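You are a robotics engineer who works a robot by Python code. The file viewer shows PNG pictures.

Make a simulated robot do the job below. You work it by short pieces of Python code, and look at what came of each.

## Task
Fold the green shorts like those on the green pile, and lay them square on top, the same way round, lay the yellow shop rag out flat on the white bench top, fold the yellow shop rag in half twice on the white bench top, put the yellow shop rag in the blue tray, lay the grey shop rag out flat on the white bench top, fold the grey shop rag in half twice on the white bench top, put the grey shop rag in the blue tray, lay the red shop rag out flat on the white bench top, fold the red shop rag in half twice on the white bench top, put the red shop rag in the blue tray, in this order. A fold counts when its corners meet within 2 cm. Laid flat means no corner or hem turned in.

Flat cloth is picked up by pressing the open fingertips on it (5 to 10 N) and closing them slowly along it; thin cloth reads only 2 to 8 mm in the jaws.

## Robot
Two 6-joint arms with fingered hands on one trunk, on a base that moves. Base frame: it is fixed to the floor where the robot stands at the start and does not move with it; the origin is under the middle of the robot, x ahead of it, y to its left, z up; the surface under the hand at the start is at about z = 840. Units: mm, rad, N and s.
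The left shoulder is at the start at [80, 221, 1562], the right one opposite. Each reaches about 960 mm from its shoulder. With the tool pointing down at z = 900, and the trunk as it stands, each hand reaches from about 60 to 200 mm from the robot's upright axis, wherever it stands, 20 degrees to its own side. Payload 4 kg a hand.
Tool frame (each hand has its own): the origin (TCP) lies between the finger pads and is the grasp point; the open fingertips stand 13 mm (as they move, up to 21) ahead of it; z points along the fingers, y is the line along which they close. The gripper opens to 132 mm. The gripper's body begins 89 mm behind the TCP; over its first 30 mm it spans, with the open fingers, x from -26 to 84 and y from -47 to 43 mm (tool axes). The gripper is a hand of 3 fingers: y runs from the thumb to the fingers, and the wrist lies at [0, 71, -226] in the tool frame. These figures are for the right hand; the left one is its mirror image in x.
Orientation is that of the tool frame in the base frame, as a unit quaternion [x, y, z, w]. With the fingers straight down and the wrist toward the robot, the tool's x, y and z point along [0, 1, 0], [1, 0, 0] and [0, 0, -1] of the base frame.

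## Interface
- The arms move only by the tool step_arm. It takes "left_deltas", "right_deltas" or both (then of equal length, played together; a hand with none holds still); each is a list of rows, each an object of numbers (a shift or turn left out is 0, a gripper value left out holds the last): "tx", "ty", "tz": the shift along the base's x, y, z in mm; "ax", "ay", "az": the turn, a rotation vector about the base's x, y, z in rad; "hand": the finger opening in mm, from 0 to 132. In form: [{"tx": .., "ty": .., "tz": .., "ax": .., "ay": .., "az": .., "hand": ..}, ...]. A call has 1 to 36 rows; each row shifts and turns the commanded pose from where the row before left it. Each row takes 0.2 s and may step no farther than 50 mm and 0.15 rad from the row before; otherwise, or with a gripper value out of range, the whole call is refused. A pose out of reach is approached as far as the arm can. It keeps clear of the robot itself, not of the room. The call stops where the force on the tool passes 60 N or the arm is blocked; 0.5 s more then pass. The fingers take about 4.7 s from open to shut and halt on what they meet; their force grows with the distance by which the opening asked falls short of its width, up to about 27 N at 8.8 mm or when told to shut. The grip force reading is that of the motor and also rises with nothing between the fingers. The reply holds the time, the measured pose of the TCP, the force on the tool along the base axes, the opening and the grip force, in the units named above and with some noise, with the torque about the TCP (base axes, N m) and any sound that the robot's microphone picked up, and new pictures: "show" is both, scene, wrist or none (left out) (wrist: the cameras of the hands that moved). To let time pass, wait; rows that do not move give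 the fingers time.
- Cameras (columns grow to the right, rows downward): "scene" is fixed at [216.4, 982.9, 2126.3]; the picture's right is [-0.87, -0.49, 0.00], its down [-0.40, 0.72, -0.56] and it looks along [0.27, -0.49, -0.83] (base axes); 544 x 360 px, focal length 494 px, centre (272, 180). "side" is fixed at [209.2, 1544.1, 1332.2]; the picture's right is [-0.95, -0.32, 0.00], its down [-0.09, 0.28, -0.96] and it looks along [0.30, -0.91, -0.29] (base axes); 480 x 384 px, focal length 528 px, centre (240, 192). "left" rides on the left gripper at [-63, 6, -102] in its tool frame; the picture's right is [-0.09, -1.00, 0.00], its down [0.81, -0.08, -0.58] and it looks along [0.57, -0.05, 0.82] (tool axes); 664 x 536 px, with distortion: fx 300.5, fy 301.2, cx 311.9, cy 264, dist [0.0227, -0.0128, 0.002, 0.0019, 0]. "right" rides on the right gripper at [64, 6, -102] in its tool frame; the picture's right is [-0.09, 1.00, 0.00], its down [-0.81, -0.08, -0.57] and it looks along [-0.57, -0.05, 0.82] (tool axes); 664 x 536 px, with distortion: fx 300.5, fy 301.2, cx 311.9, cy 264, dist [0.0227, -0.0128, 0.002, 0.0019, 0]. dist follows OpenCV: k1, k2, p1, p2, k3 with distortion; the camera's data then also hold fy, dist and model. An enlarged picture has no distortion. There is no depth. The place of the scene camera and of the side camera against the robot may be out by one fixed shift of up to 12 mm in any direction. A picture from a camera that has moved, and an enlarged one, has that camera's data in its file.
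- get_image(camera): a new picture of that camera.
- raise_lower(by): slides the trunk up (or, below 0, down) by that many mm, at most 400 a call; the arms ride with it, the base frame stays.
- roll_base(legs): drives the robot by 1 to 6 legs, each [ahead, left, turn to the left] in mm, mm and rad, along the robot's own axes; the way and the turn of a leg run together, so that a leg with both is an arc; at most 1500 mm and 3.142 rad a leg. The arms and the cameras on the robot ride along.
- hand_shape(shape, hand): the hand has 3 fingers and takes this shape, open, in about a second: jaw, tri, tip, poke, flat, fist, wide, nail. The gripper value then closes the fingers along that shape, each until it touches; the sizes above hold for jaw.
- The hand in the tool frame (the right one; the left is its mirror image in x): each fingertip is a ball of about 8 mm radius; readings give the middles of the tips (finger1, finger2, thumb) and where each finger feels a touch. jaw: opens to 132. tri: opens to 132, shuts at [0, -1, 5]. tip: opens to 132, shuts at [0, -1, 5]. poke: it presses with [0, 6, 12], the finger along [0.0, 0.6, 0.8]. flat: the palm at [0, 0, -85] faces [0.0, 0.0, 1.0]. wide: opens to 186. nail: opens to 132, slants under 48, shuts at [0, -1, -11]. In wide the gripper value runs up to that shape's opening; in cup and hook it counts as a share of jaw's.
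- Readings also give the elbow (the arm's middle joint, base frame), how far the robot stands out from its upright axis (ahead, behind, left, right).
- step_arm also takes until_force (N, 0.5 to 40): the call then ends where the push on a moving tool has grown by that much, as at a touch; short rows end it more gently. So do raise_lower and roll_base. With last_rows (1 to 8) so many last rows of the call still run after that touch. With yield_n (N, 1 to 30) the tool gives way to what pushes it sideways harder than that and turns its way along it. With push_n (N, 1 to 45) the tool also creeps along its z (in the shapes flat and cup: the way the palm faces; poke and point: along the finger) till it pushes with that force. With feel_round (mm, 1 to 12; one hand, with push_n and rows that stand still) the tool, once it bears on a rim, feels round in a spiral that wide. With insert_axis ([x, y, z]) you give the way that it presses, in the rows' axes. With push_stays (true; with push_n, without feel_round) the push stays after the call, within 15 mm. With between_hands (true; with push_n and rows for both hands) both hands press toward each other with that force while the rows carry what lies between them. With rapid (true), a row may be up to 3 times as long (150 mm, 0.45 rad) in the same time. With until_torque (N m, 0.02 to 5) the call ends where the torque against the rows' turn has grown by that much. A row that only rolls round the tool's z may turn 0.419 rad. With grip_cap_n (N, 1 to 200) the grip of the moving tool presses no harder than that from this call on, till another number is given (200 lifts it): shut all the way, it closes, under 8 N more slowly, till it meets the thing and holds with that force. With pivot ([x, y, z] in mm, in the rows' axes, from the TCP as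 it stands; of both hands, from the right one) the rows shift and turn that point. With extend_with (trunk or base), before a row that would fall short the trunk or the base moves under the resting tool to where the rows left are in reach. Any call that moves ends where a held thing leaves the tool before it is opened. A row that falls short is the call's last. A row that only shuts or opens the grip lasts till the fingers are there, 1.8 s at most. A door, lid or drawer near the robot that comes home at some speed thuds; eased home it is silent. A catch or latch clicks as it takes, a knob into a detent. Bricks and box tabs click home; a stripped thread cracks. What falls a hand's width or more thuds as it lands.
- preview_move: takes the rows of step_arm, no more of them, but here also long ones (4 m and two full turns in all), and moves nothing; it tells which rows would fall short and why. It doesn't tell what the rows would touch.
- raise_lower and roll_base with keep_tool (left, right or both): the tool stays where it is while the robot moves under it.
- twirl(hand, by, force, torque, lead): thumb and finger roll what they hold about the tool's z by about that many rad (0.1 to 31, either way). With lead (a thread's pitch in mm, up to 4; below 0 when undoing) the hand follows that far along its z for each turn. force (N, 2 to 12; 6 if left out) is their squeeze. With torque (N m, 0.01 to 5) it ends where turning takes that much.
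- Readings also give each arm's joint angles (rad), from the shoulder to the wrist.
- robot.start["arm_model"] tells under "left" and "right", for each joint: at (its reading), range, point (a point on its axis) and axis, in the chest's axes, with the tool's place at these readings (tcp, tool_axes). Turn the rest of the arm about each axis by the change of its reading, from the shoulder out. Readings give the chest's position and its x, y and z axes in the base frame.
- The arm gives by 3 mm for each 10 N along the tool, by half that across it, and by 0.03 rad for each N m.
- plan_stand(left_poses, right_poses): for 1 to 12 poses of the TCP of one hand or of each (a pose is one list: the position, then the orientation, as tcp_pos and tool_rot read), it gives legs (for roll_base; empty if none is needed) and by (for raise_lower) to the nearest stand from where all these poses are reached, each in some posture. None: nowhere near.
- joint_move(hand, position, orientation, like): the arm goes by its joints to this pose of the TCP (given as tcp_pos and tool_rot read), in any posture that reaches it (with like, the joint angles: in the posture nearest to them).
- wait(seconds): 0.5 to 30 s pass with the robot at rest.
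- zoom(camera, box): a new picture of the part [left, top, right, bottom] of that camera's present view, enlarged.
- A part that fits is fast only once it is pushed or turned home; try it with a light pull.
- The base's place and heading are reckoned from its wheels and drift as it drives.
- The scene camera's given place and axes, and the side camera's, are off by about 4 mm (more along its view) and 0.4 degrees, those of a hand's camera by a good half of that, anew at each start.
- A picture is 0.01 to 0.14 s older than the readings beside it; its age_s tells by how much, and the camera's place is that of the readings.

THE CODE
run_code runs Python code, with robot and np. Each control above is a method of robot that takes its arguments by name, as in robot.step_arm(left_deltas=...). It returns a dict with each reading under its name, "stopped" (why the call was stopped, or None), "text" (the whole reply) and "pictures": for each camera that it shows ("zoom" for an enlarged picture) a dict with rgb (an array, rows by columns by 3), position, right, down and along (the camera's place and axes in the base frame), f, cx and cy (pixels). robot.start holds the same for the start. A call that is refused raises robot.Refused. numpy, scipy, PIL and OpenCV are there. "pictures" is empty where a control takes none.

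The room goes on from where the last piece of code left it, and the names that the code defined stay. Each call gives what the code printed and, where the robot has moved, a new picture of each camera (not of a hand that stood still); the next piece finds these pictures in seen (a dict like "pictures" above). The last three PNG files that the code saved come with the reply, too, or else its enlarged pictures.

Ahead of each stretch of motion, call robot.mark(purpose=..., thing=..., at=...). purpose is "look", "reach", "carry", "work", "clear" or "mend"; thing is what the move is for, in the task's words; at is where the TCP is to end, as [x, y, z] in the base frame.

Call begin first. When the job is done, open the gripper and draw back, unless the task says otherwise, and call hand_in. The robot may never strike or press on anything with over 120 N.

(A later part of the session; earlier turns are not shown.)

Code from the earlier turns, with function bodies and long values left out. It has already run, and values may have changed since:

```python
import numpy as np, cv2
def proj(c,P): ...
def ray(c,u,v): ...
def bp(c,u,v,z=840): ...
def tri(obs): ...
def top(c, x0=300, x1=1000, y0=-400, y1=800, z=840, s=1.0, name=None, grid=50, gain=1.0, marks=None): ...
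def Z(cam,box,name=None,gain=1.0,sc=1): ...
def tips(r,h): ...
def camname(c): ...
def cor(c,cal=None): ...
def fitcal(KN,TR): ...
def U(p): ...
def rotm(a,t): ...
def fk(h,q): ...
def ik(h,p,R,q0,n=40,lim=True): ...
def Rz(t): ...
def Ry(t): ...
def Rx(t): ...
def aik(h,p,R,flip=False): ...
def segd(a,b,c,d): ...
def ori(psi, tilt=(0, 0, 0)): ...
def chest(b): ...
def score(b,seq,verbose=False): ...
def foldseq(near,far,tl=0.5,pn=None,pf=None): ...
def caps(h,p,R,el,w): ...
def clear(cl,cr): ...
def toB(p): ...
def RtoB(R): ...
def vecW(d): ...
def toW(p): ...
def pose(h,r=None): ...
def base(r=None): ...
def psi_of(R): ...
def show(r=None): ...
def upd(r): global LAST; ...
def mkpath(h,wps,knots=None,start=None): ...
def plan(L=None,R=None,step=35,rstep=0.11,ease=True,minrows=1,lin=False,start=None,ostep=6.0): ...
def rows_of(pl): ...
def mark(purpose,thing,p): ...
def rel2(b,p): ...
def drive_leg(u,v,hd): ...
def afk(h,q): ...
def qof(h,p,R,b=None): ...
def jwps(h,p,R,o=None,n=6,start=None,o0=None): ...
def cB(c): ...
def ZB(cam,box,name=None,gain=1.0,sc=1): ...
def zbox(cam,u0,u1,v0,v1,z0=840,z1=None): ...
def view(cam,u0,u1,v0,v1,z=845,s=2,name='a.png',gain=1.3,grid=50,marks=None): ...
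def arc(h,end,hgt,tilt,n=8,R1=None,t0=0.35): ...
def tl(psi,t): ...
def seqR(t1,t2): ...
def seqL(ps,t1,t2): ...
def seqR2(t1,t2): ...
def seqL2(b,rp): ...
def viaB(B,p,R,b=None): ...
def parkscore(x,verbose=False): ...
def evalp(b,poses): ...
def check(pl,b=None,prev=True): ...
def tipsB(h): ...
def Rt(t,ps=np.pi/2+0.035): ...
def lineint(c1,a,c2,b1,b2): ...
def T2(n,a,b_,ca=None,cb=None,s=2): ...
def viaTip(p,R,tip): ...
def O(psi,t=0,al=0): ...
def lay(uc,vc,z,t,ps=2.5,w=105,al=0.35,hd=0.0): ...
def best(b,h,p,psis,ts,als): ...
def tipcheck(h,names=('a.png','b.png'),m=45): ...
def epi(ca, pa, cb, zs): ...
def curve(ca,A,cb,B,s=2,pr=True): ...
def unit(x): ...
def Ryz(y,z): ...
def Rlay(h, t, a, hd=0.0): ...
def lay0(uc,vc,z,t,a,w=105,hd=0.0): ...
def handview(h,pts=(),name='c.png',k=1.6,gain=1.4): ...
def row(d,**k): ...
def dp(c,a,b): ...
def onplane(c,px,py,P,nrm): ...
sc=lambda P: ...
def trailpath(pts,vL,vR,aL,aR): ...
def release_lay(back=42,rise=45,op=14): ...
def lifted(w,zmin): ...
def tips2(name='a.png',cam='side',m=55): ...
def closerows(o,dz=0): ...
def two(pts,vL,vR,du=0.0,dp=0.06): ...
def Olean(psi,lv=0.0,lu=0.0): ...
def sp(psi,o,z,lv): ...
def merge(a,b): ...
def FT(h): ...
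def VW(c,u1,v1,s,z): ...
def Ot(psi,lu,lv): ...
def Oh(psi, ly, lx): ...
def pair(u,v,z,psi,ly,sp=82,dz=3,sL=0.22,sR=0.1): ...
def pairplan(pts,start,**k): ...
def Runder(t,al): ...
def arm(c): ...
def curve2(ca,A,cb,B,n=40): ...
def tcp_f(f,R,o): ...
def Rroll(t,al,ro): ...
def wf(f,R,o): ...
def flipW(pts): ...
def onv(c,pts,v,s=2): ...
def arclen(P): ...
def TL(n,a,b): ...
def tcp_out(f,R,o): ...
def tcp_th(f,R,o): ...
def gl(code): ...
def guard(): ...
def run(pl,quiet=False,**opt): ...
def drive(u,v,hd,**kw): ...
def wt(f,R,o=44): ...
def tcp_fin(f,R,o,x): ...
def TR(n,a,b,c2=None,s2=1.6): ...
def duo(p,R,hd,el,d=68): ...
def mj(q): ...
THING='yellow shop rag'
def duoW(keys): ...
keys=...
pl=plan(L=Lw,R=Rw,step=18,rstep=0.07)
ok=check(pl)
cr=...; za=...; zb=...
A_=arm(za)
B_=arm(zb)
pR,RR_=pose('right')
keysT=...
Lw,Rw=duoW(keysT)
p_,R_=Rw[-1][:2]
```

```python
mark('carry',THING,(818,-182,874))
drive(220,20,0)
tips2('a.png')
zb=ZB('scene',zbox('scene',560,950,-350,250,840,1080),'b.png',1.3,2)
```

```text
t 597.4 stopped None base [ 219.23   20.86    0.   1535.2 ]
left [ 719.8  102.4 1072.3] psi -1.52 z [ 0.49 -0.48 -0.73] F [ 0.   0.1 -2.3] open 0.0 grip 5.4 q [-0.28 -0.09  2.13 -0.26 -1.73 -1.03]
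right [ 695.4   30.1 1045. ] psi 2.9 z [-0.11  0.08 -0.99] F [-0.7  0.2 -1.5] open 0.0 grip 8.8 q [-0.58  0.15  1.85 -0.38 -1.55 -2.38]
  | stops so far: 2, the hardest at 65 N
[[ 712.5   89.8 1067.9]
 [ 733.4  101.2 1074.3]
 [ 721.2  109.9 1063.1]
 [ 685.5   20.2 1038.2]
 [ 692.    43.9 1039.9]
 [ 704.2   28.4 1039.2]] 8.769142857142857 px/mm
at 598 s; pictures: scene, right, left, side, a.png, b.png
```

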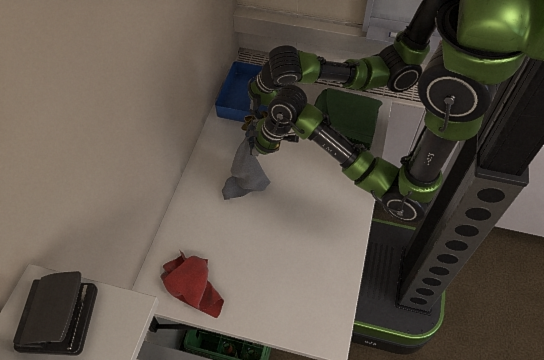

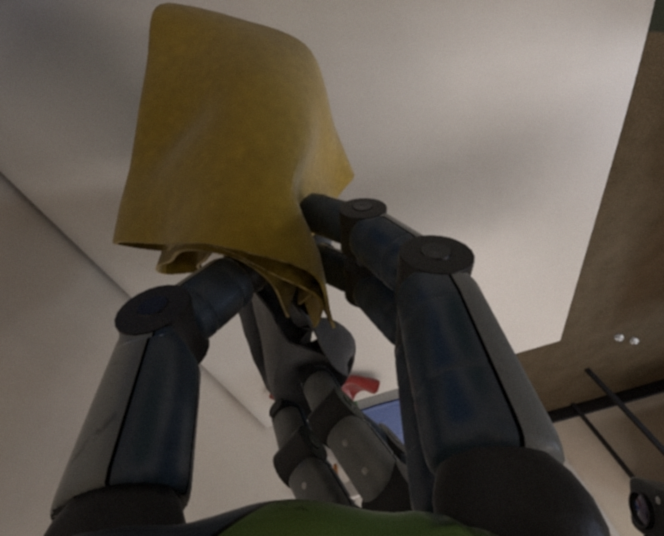

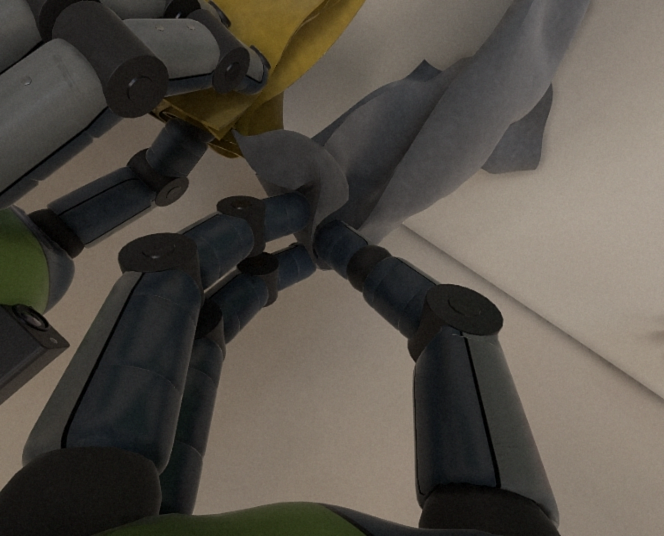

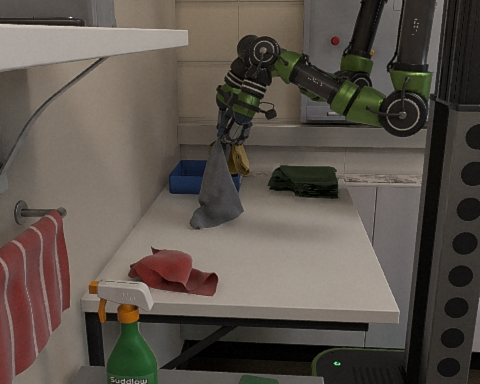

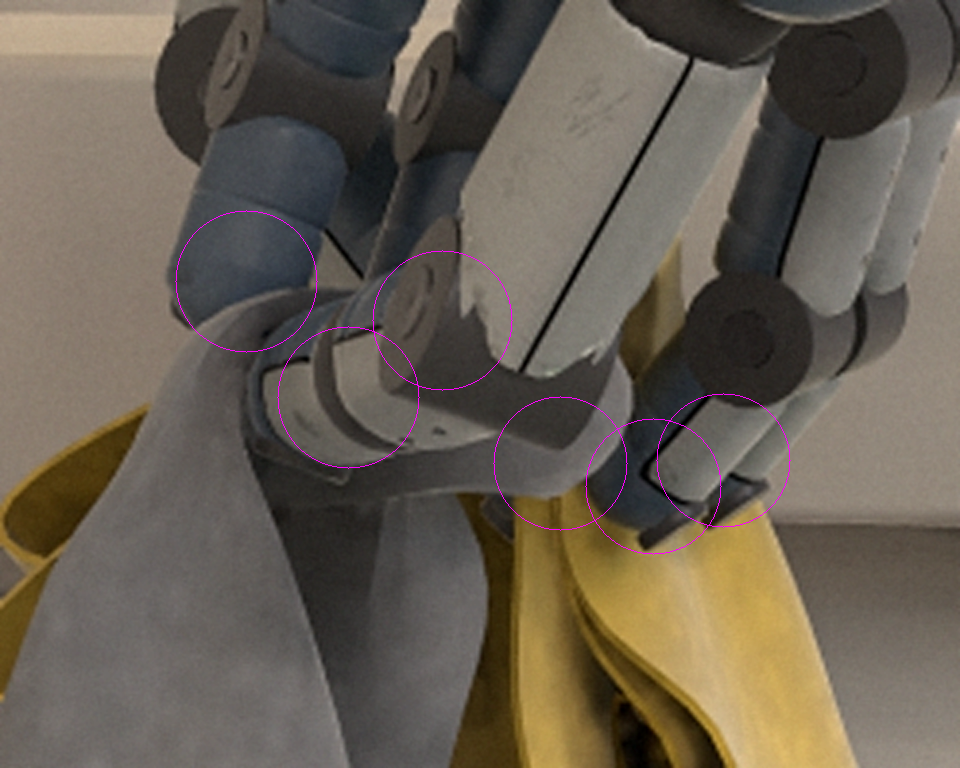

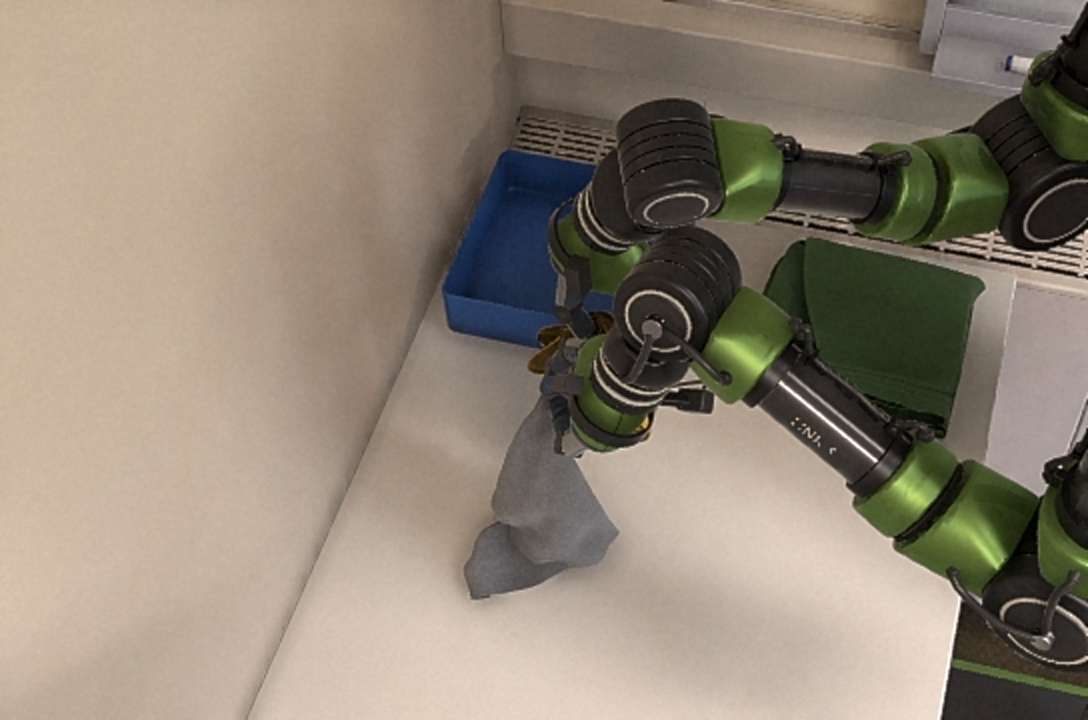

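```python
Lw,Rw=duoW([keysT[0],((768,-180,1030),)+keysT[1][1:],((778,-203,972),)+keysT[2][1:]])
pl=plan(L=Lw,R=Rw,step=22,rstep=0.07)
if check(pl):
    run(pl)
    za=ZB('side',zbox('side',660,950,-250,-50,840,1020),'a.png',1.4,2)
    zb=ZB('scene',zbox('scene',660,950,-350,100,840,1000),'b.png',1.3,2)
    cr=handview('right',(), 'c.png',gain=1.8)
```

```text
rows 16 margin(row,joint) {'left': (0.28, 5, 4), 'right': (0.18, 16, 5)} clear (25, 0)
every row is in reach
t 604.6 stopped None base [ 221.08   18.01    0.   1535.2 ]
left [ 804. -132. 1000.] psi -1.55 z [ 0.47 -0.49 -0.73] F [ 0.2  0.4 -1.7] open 0.0 grip 5.0 q [-0.68  0.36  1.35 -0.35 -1.52 -0.6 ]
right [ 778.4 -203.   971.5] psi 2.83 z [-0.24  0.13 -0.96] F [-0.6 -0.2 -0.7] open 0.0 grip 8.8 q [ 0.02  0.24  1.53 -0.08 -1.35 -2.83]
  | left joints allow a turn about the tool's z of: [2.094, -3.84]
  | right joints allow a turn about the tool's z of: [1.396, -0.175]
  | stops so far: 2, the hardest at 65 N
at 605 s; pictures: scene, right, left, side, a.png, b.png, c.png
```

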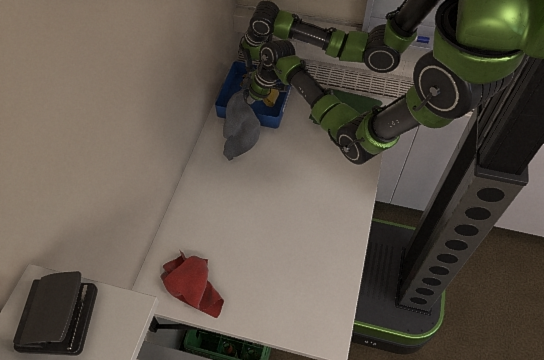

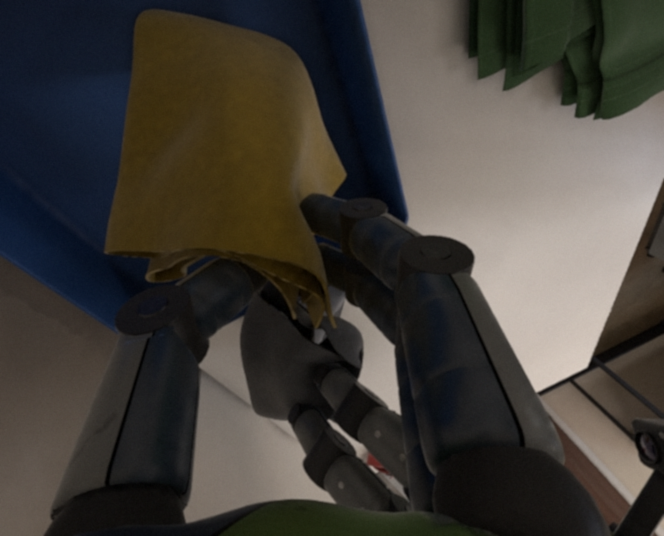

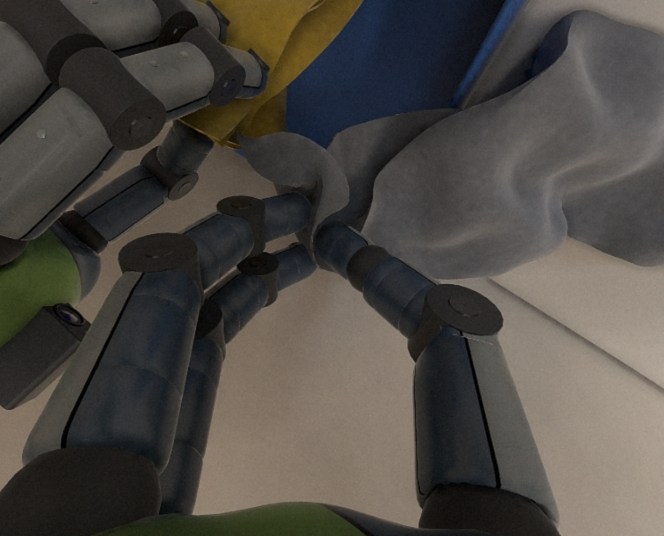

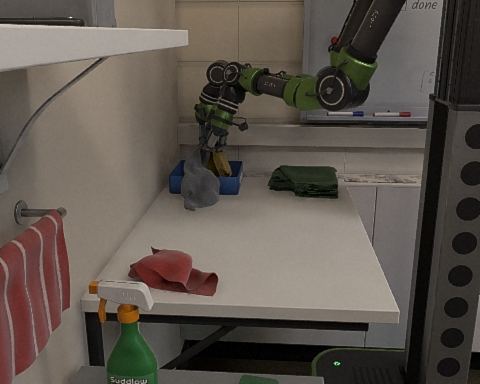

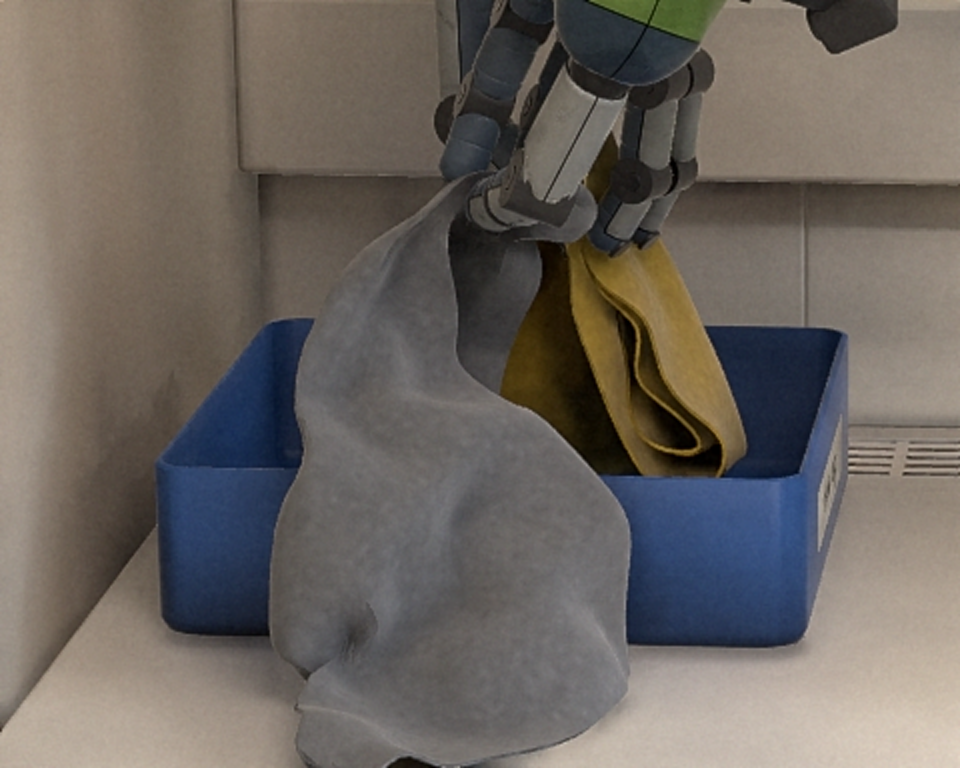

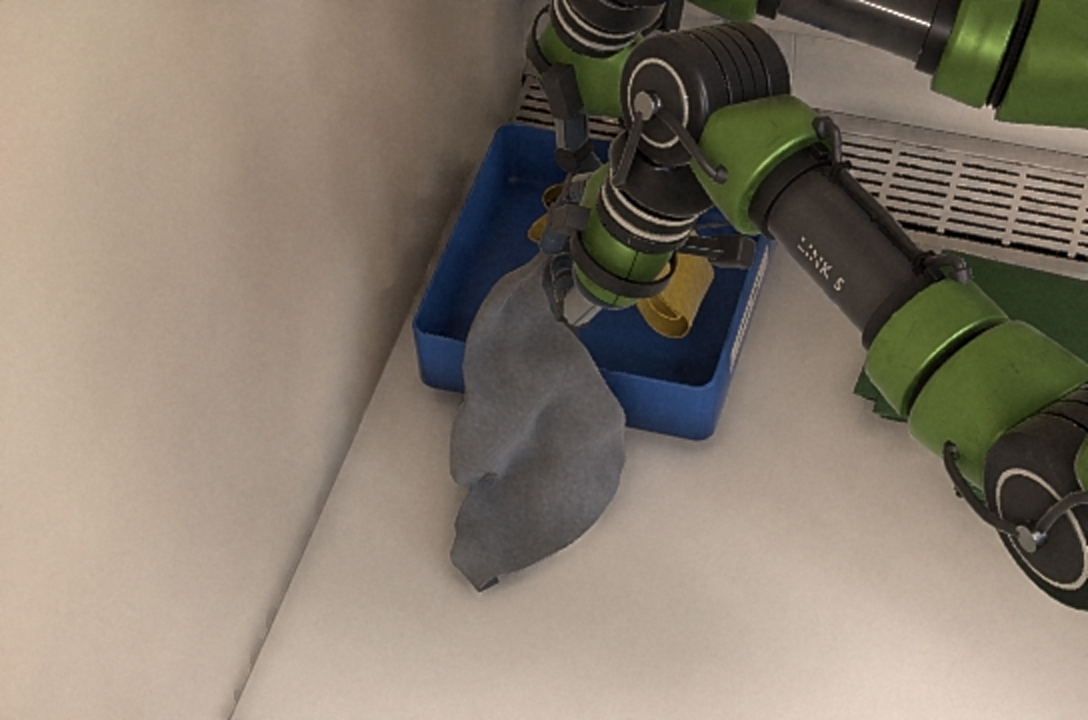

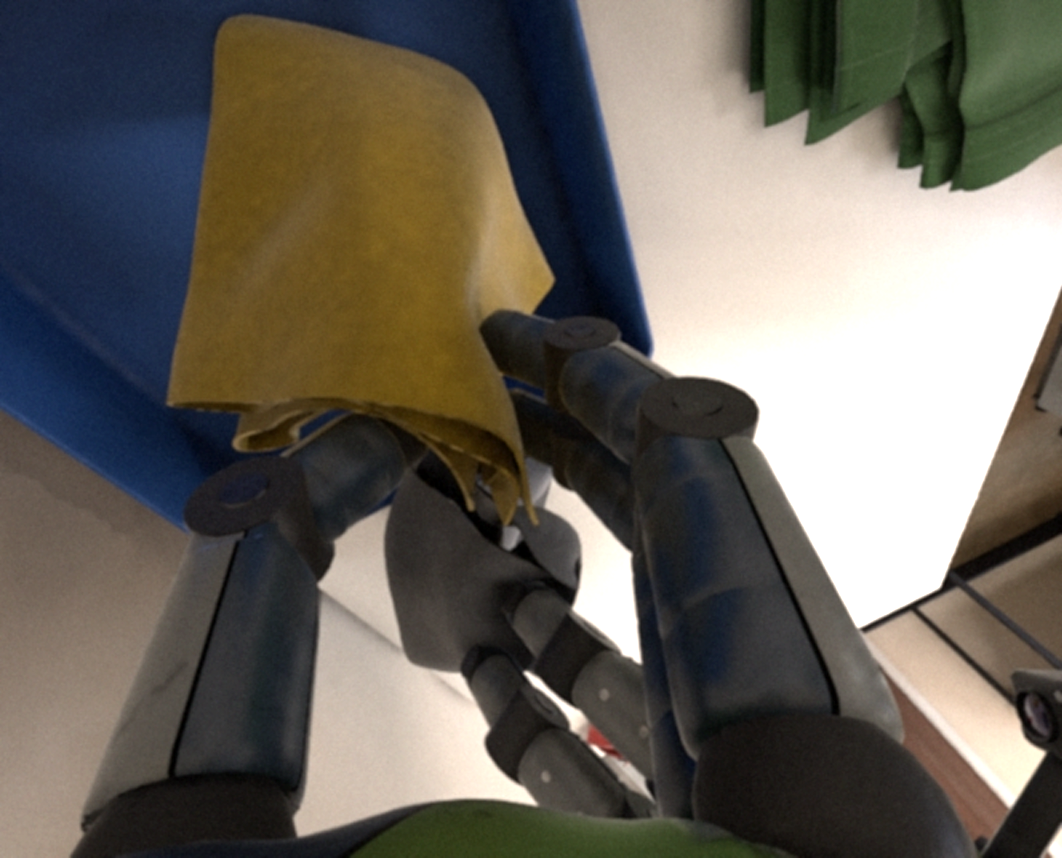

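```python
Lw,Rw=duoW([((783,-202,948),(np.pi-0.32,0.33,0.05),1.45,0.28,60,(-1.4,0.62,-0.42)),((802,-194,908),(np.pi-0.32,0.42,0.05),1.45,0.45,62,(-1.4,0.62,-0.42))])
pl=plan(L=Lw,R=Rw,step=11,rstep=0.05)
if check(pl):
    run(pl)
    za=ZB('side',zbox('side',690,930,-250,-100,840,980),'a.png',1.4,2)
    zb=ZB('scene',zbox('scene',690,930,-350,-50,840,950),'b.png',1.5,2)
    cr=handview('right',(), 'c.png',gain=1.9)
```

```text
rows 9 margin(row,joint) {'left': (0.5, 0, 4), 'right': (0.18, 3, 5)} clear (25, 0)
every row is in reach
t 607.6 stopped None base [ 221.56   17.89    0.   1535.2 ]
left [ 829.9 -125.4  948.6] psi -1.55 z [ 0.47 -0.49 -0.73] F [ 0.4  0.3 -1.6] open 0.0 grip 5.1 q [-0.64  0.42  1.11 -0.35 -1.33 -0.57]
right [ 801.8 -194.3  908. ] psi 2.83 z [-0.37  0.18 -0.91] F [-0.7 -0.2 -0.5] open 0.0 grip 8.7 q [ 0.02  0.41  1.08 -0.04 -1.22 -2.81]
  | left joints allow a turn about the tool's z of: [1.92, -4.014]
  | right joints allow a turn about the tool's z of: [1.222, -0.175]
  | stops so far: 2, the hardest at 65 N
at 608 s; pictures: scene, right, left, side, a.png, b.png, c.png
```

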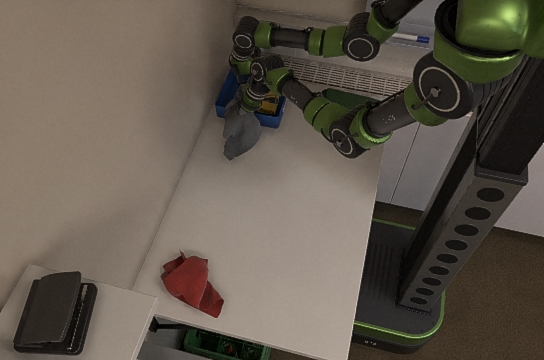

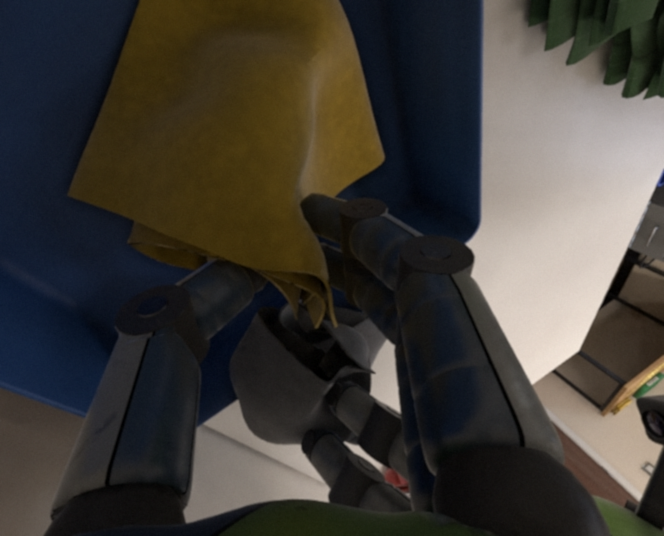

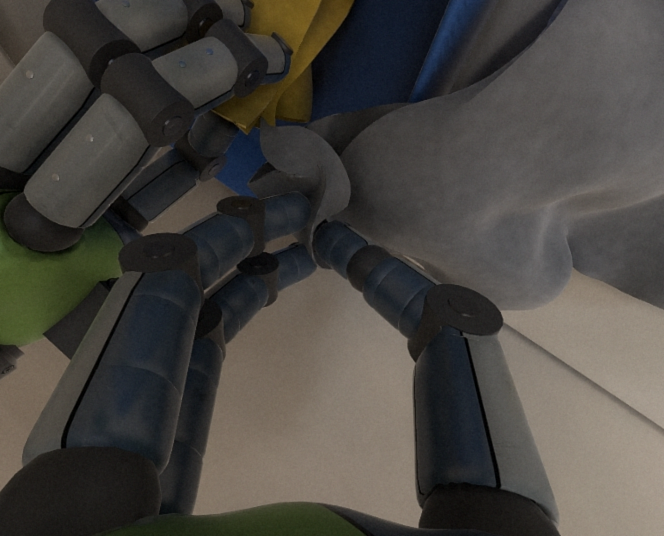

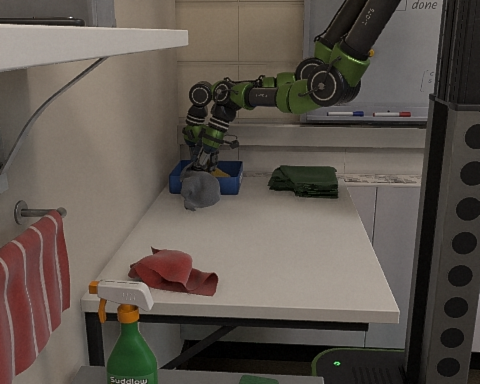

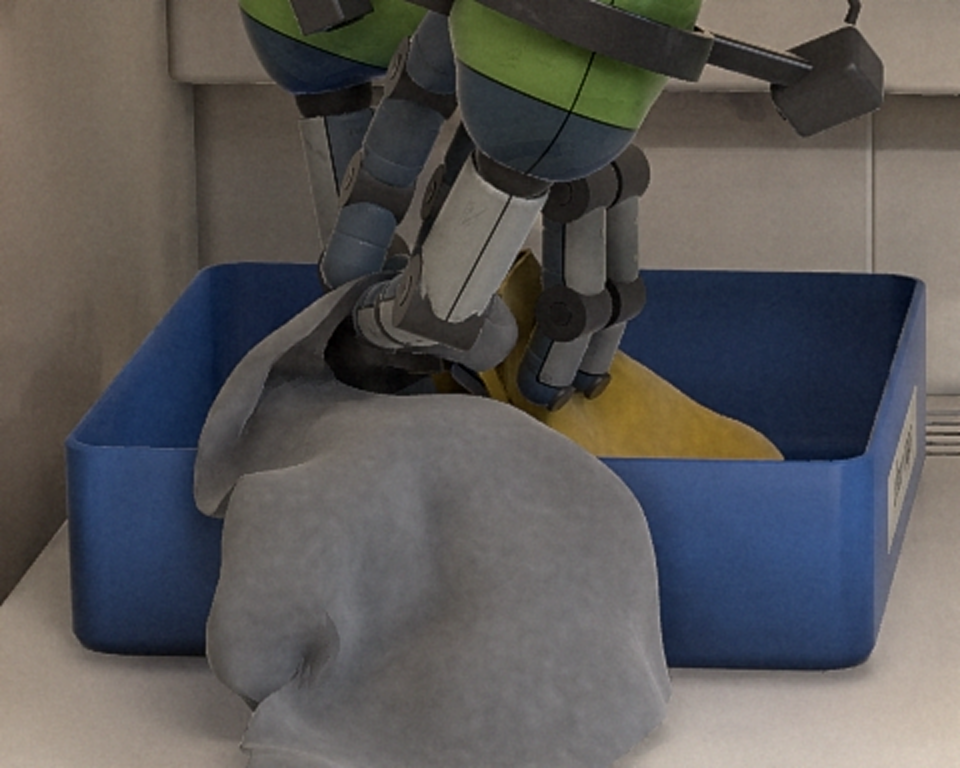

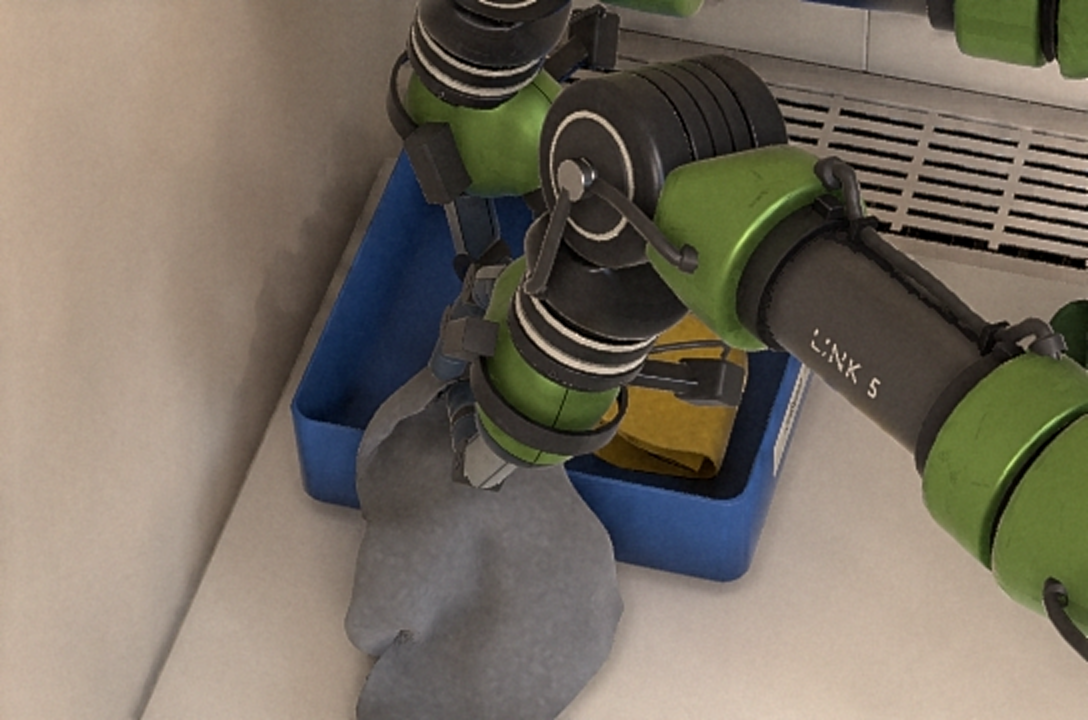

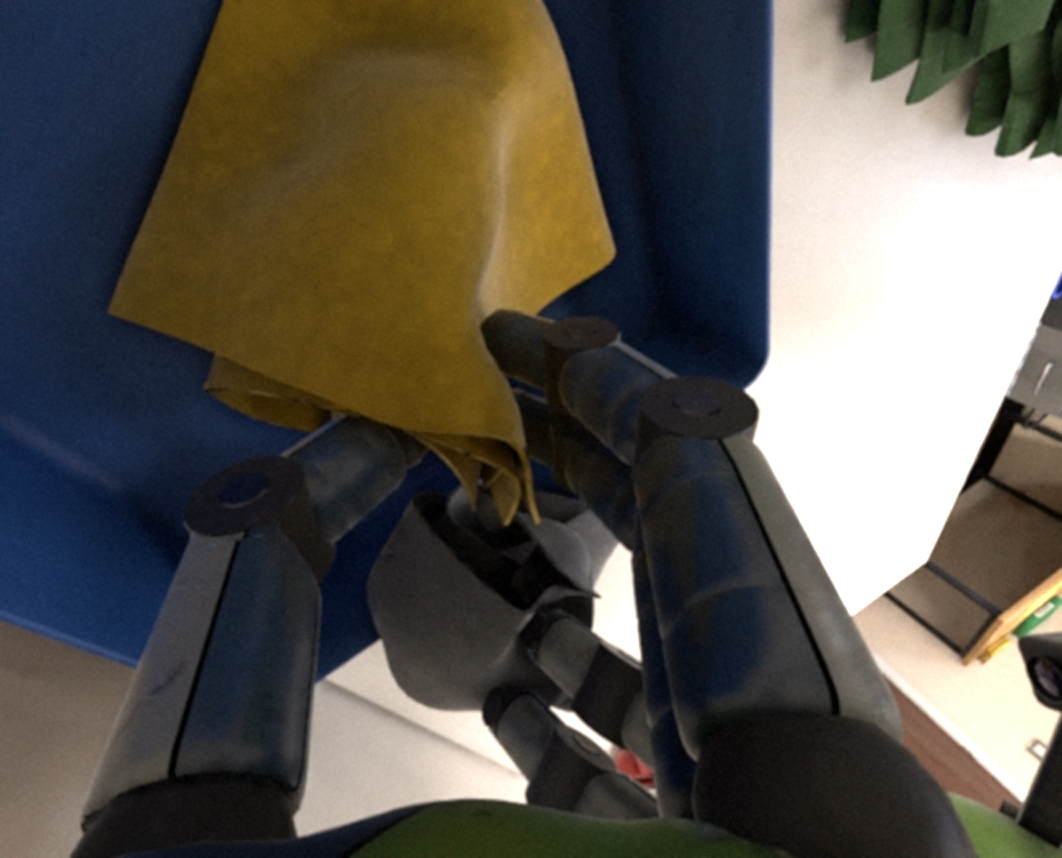

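```python
Lw,Rw=duoW([((812,-188,888),(np.pi-0.33,0.46,0.06),1.45,0.6,63,(-1.4,0.62,-0.42)),((822,-183,868),(np.pi-0.34,0.5,0.08),1.45,0.8,66,(-1.4,0.62,-0.42))])
print(Lw[-1][0])
pl=plan(L=Lw,R=Rw,step=9,rstep=0.05)
if check(pl):
    run(pl)
    za=ZB('side',zbox('side',740,930,-220,-100,860,970),'a.png',1.4,2)
    cl=handview('left',(), 'b.png',gain=1.9)
    cr=handview('right',(), 'c.png',gain=1.9)
```

```text
[ 849.31431679 -125.19296198  928.54858863]
rows 8 margin(row,joint) {'left': (0.43, 8, 4), 'right': (0.09, 8, 5)} clear (22, 7)
every row is in reach
t 609.8 stopped None base [ 221.49   18.01    0.   1535.2 ]
left [ 848.6 -124.6  929.2] psi -1.55 z [ 0.47 -0.49 -0.74] F [-1.1  0.9 -1.5] open 0.0 grip 4.7 q [-0.61  0.49  0.94 -0.36 -1.24 -0.56]
right [ 822.1 -183.4  868.3] psi 2.83 z [-0.42  0.23 -0.88] F [-1.3 -0.2  1.6] open 0.0 grip 9.2 q [ 0.02  0.62  0.61  0.   -1.01 -2.8 ]
  | left joints allow a turn about the tool's z of: [1.92, -4.014]
  | right joints allow a turn about the tool's z of: [0.349, 0.0]
  | stops so far: 2, the hardest at 65 N
at 611 s; pictures: scene, right, left, side, a.png, b.png, c.png
```

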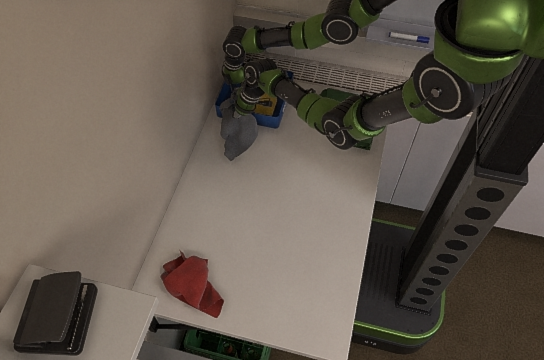

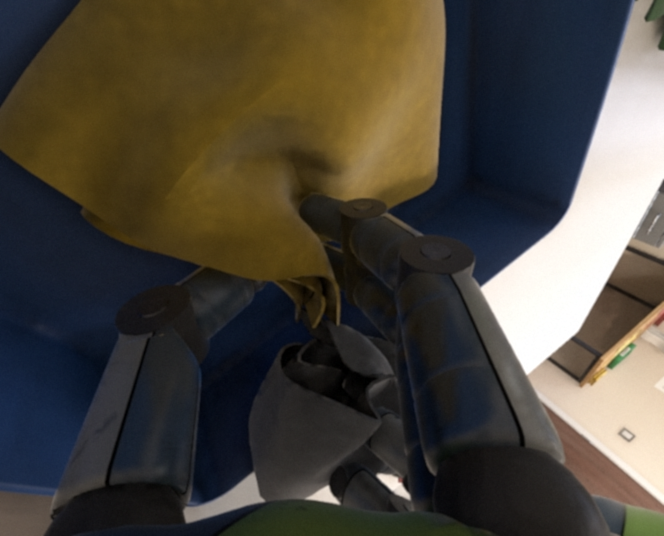

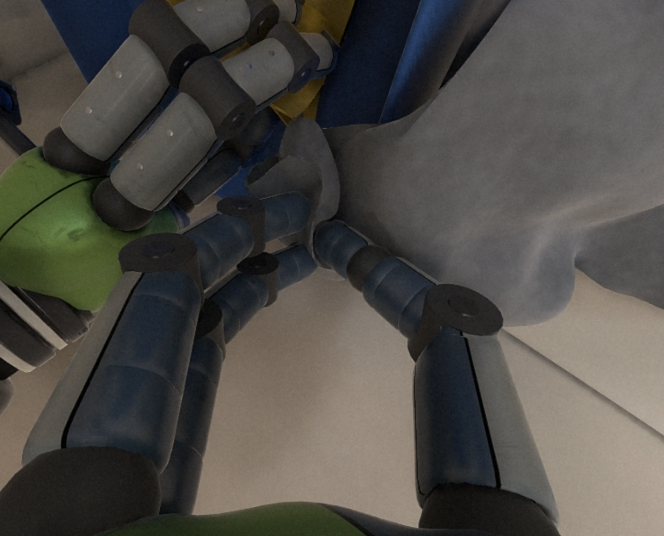

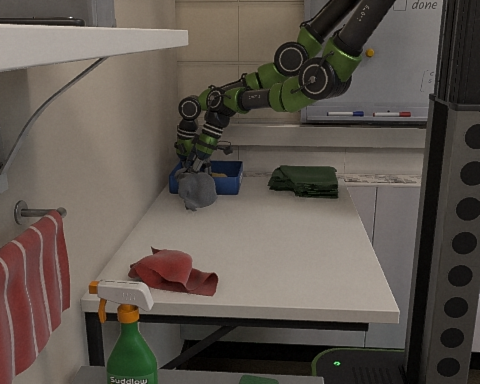

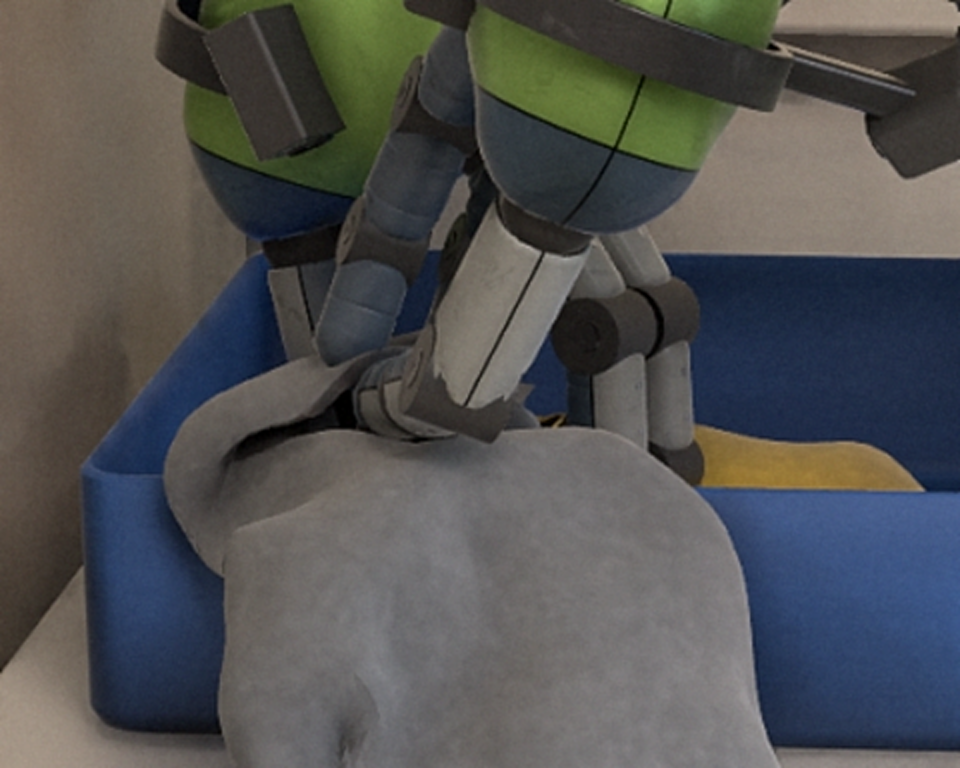

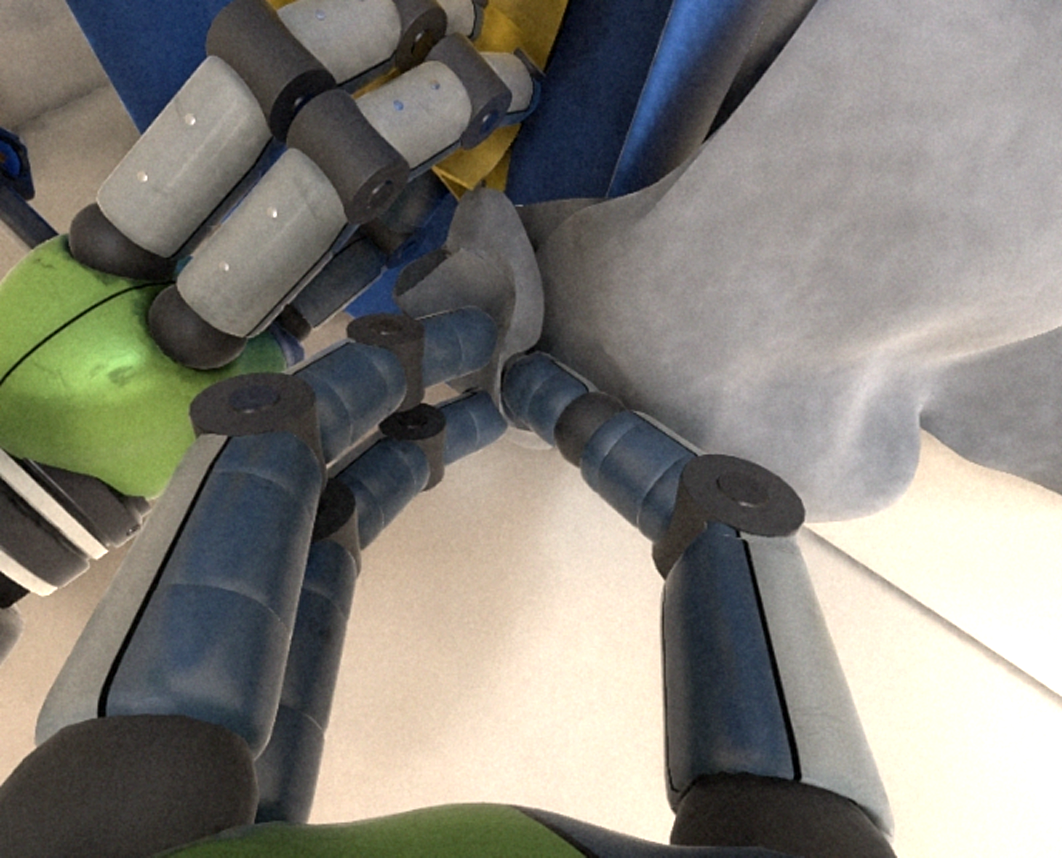

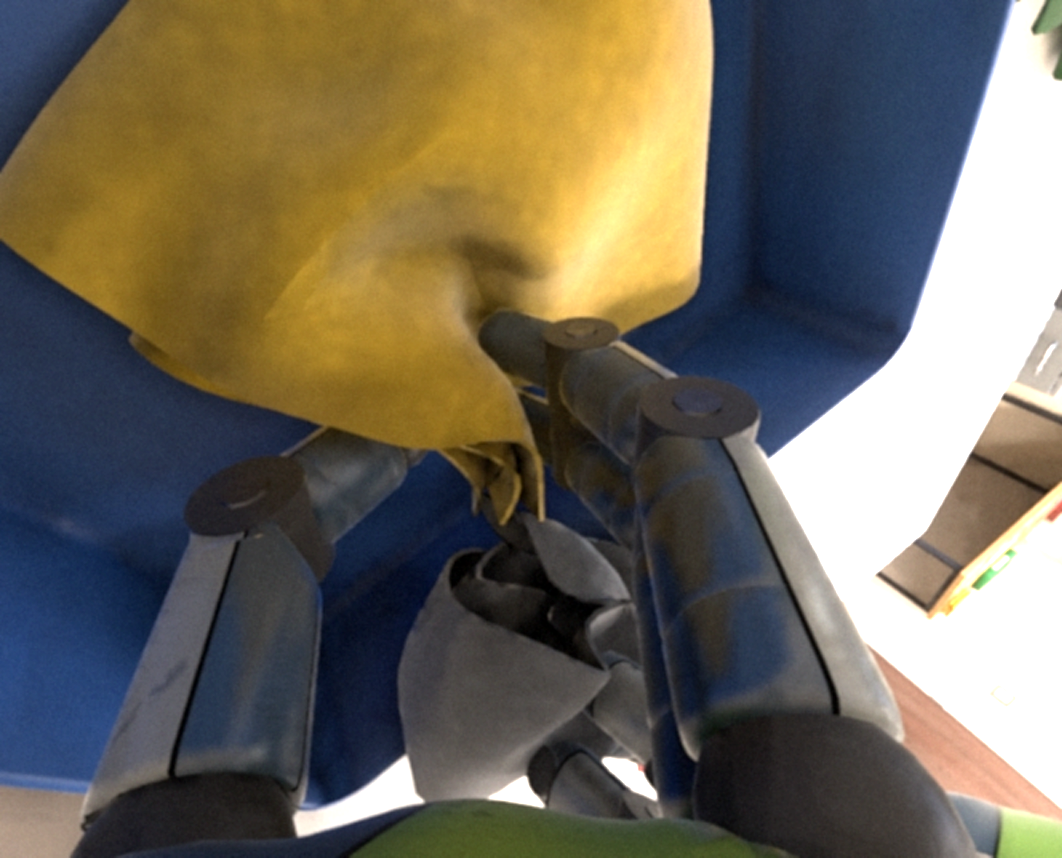

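```python
pR,RR_=pose('right')
def toolbp(c,px,x,p=None,R=None):
    p=pR if p is None else p;R=RR_ if R is None else R
    d=R.T@ray(c,px[0],px[1]);o=R.T@(c['position']-p);return o+d*(x-o[0])/d[0]
print('thumb knuckle',toolbp(cr,(240/1.6,490/1.6),10).round(1),'outer',toolbp(cr,(185/1.6,510/1.6),10).round(1),'prox outer',toolbp(cr,(90/1.6,790/1.6),9).round(1))
print('finger knuckles',toolbp(cr,(700/1.6,402/1.6),22).round(1),toolbp(cr,(583/1.6,330/1.6),21).round(1))
print(tipsB('right'))
# far wall of the tray in the arm's frame, from the hand camera
print('far rim',bp(cr,50/1.6,778/1.6,898).round(),bp(cr,290/1.6,803/1.6,898).round(),'near rim',bp(cr,1010/1.6,20/1.6,898).round(),bp(cr,930/1.6,270/1.6,898).round())
print('floor corner',bp(cr,755/1.6,285/1.6,845).round(),bp(cr,175/1.6,600/1.6,845).round())
print('K1',bp(cr,0,235/1.6,858).round(),'K3',bp(cr,698/1.6,290/1.6,858).round())
```

```text
thumb knuckle [ 10.  -45.1 -40.3] outer [ 10.  -52.8 -44.4] prox outer [  9.  -41.5 -83.6]
finger knuckles [ 22.   31.6 -41.7] [ 21.   18.6 -11.1]
[[ 809.63613305 -191.56400852  864.22087566]
 [ 818.81909578 -168.82787392  866.31882209]
 [ 828.33671782 -184.76148197  859.57827275]]
far rim [ 921. -202.  898.] [ 921. -144.  898.] near rim [ 708. -212.  898.] [ 709. -156.  898.]
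floor corner [ 710. -130.  845.] [ 926. -172.  845.]
K1 [ 874. -258.  858.] K3 [ 749. -161.  858.]
at 611 s; pictures: none, as the robot has not moved
```

```python
pclamp,Rclamp=pose('right')
Ra=Oh(np.pi-0.37,0.46,0.08);Rb_=Oh(np.pi-0.4,0.42,0.08)
Wp=[wt((837,-184.5,861),Ra,16),wt((848,-182,863),Rb_,34),wt((856,-180,865),Rb_,50)]
print([w[0].round(1) for w in Wp])
pl=plan(R=Wp,step=8,rstep=0.05,ostep=5.5,ease=False)
if check(pl):
    mark('clear',THING,Wp[-1][0])
    run(pl)
    upd(robot.wait(seconds=1.5))
    show()
    za=ZB('side',zbox('side',740,930,-220,-100,860,970),'a.png',1.4,2)
    cl=handview('left',(), 'b.png',gain=1.9)
    cr=handview('right',(), 'c.png',gain=1.9)
```

```text
[array([ 824.2, -180.2,  872.1]), array([ 827.3, -174.1,  877.2]), array([ 828.6, -169.3,  882.5])]
rows 10 margin(row,joint) {'right': (0.09, 0, 5)} clear (5, 10)
every row is in reach
t 616.0 stopped None base [ 221.78   17.94    0.   1535.2 ]
left [ 848.8 -124.7  929.1] psi -1.55 z [ 0.47 -0.49 -0.74] F [-0.7  0.4 -2.2] open 0.0 grip 4.6 q [-0.61  0.49  0.94 -0.36 -1.24 -0.56]
right [ 828.  -169.7  881.6] psi 2.76 z [-0.35  0.23 -0.91] F [-1.  -0.7 -0.8] open 49.0 grip 0.2 q [-0.01  0.53  0.82 -0.05 -1.07 -2.69]
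  | right joints allow a turn about the tool's z of: [0.698, -0.175]
  | stops so far: 2, the hardest at 65 N
t 617.5 stopped None base [ 221.87   17.91    0.   1535.2 ]
left [ 848.9 -124.7  929. ] psi -1.55 z [ 0.47 -0.49 -0.74] F [-0.1  0.5 -1.7] open 0.0 grip 5.7 q [-0.61  0.49  0.94 -0.36 -1.24 -0.56]
right [ 828.2 -169.8  881.7] psi 2.76 z [-0.35  0.23 -0.91] F [-0.9 -0.1 -0.5] open 49.2 grip 0.1 q [-0.01  0.53  0.82 -0.05 -1.07 -2.69]
  | stops so far: 2, the hardest at 65 N
at 618 s; pictures: scene, right, side, a.png, b.png, c.png
```

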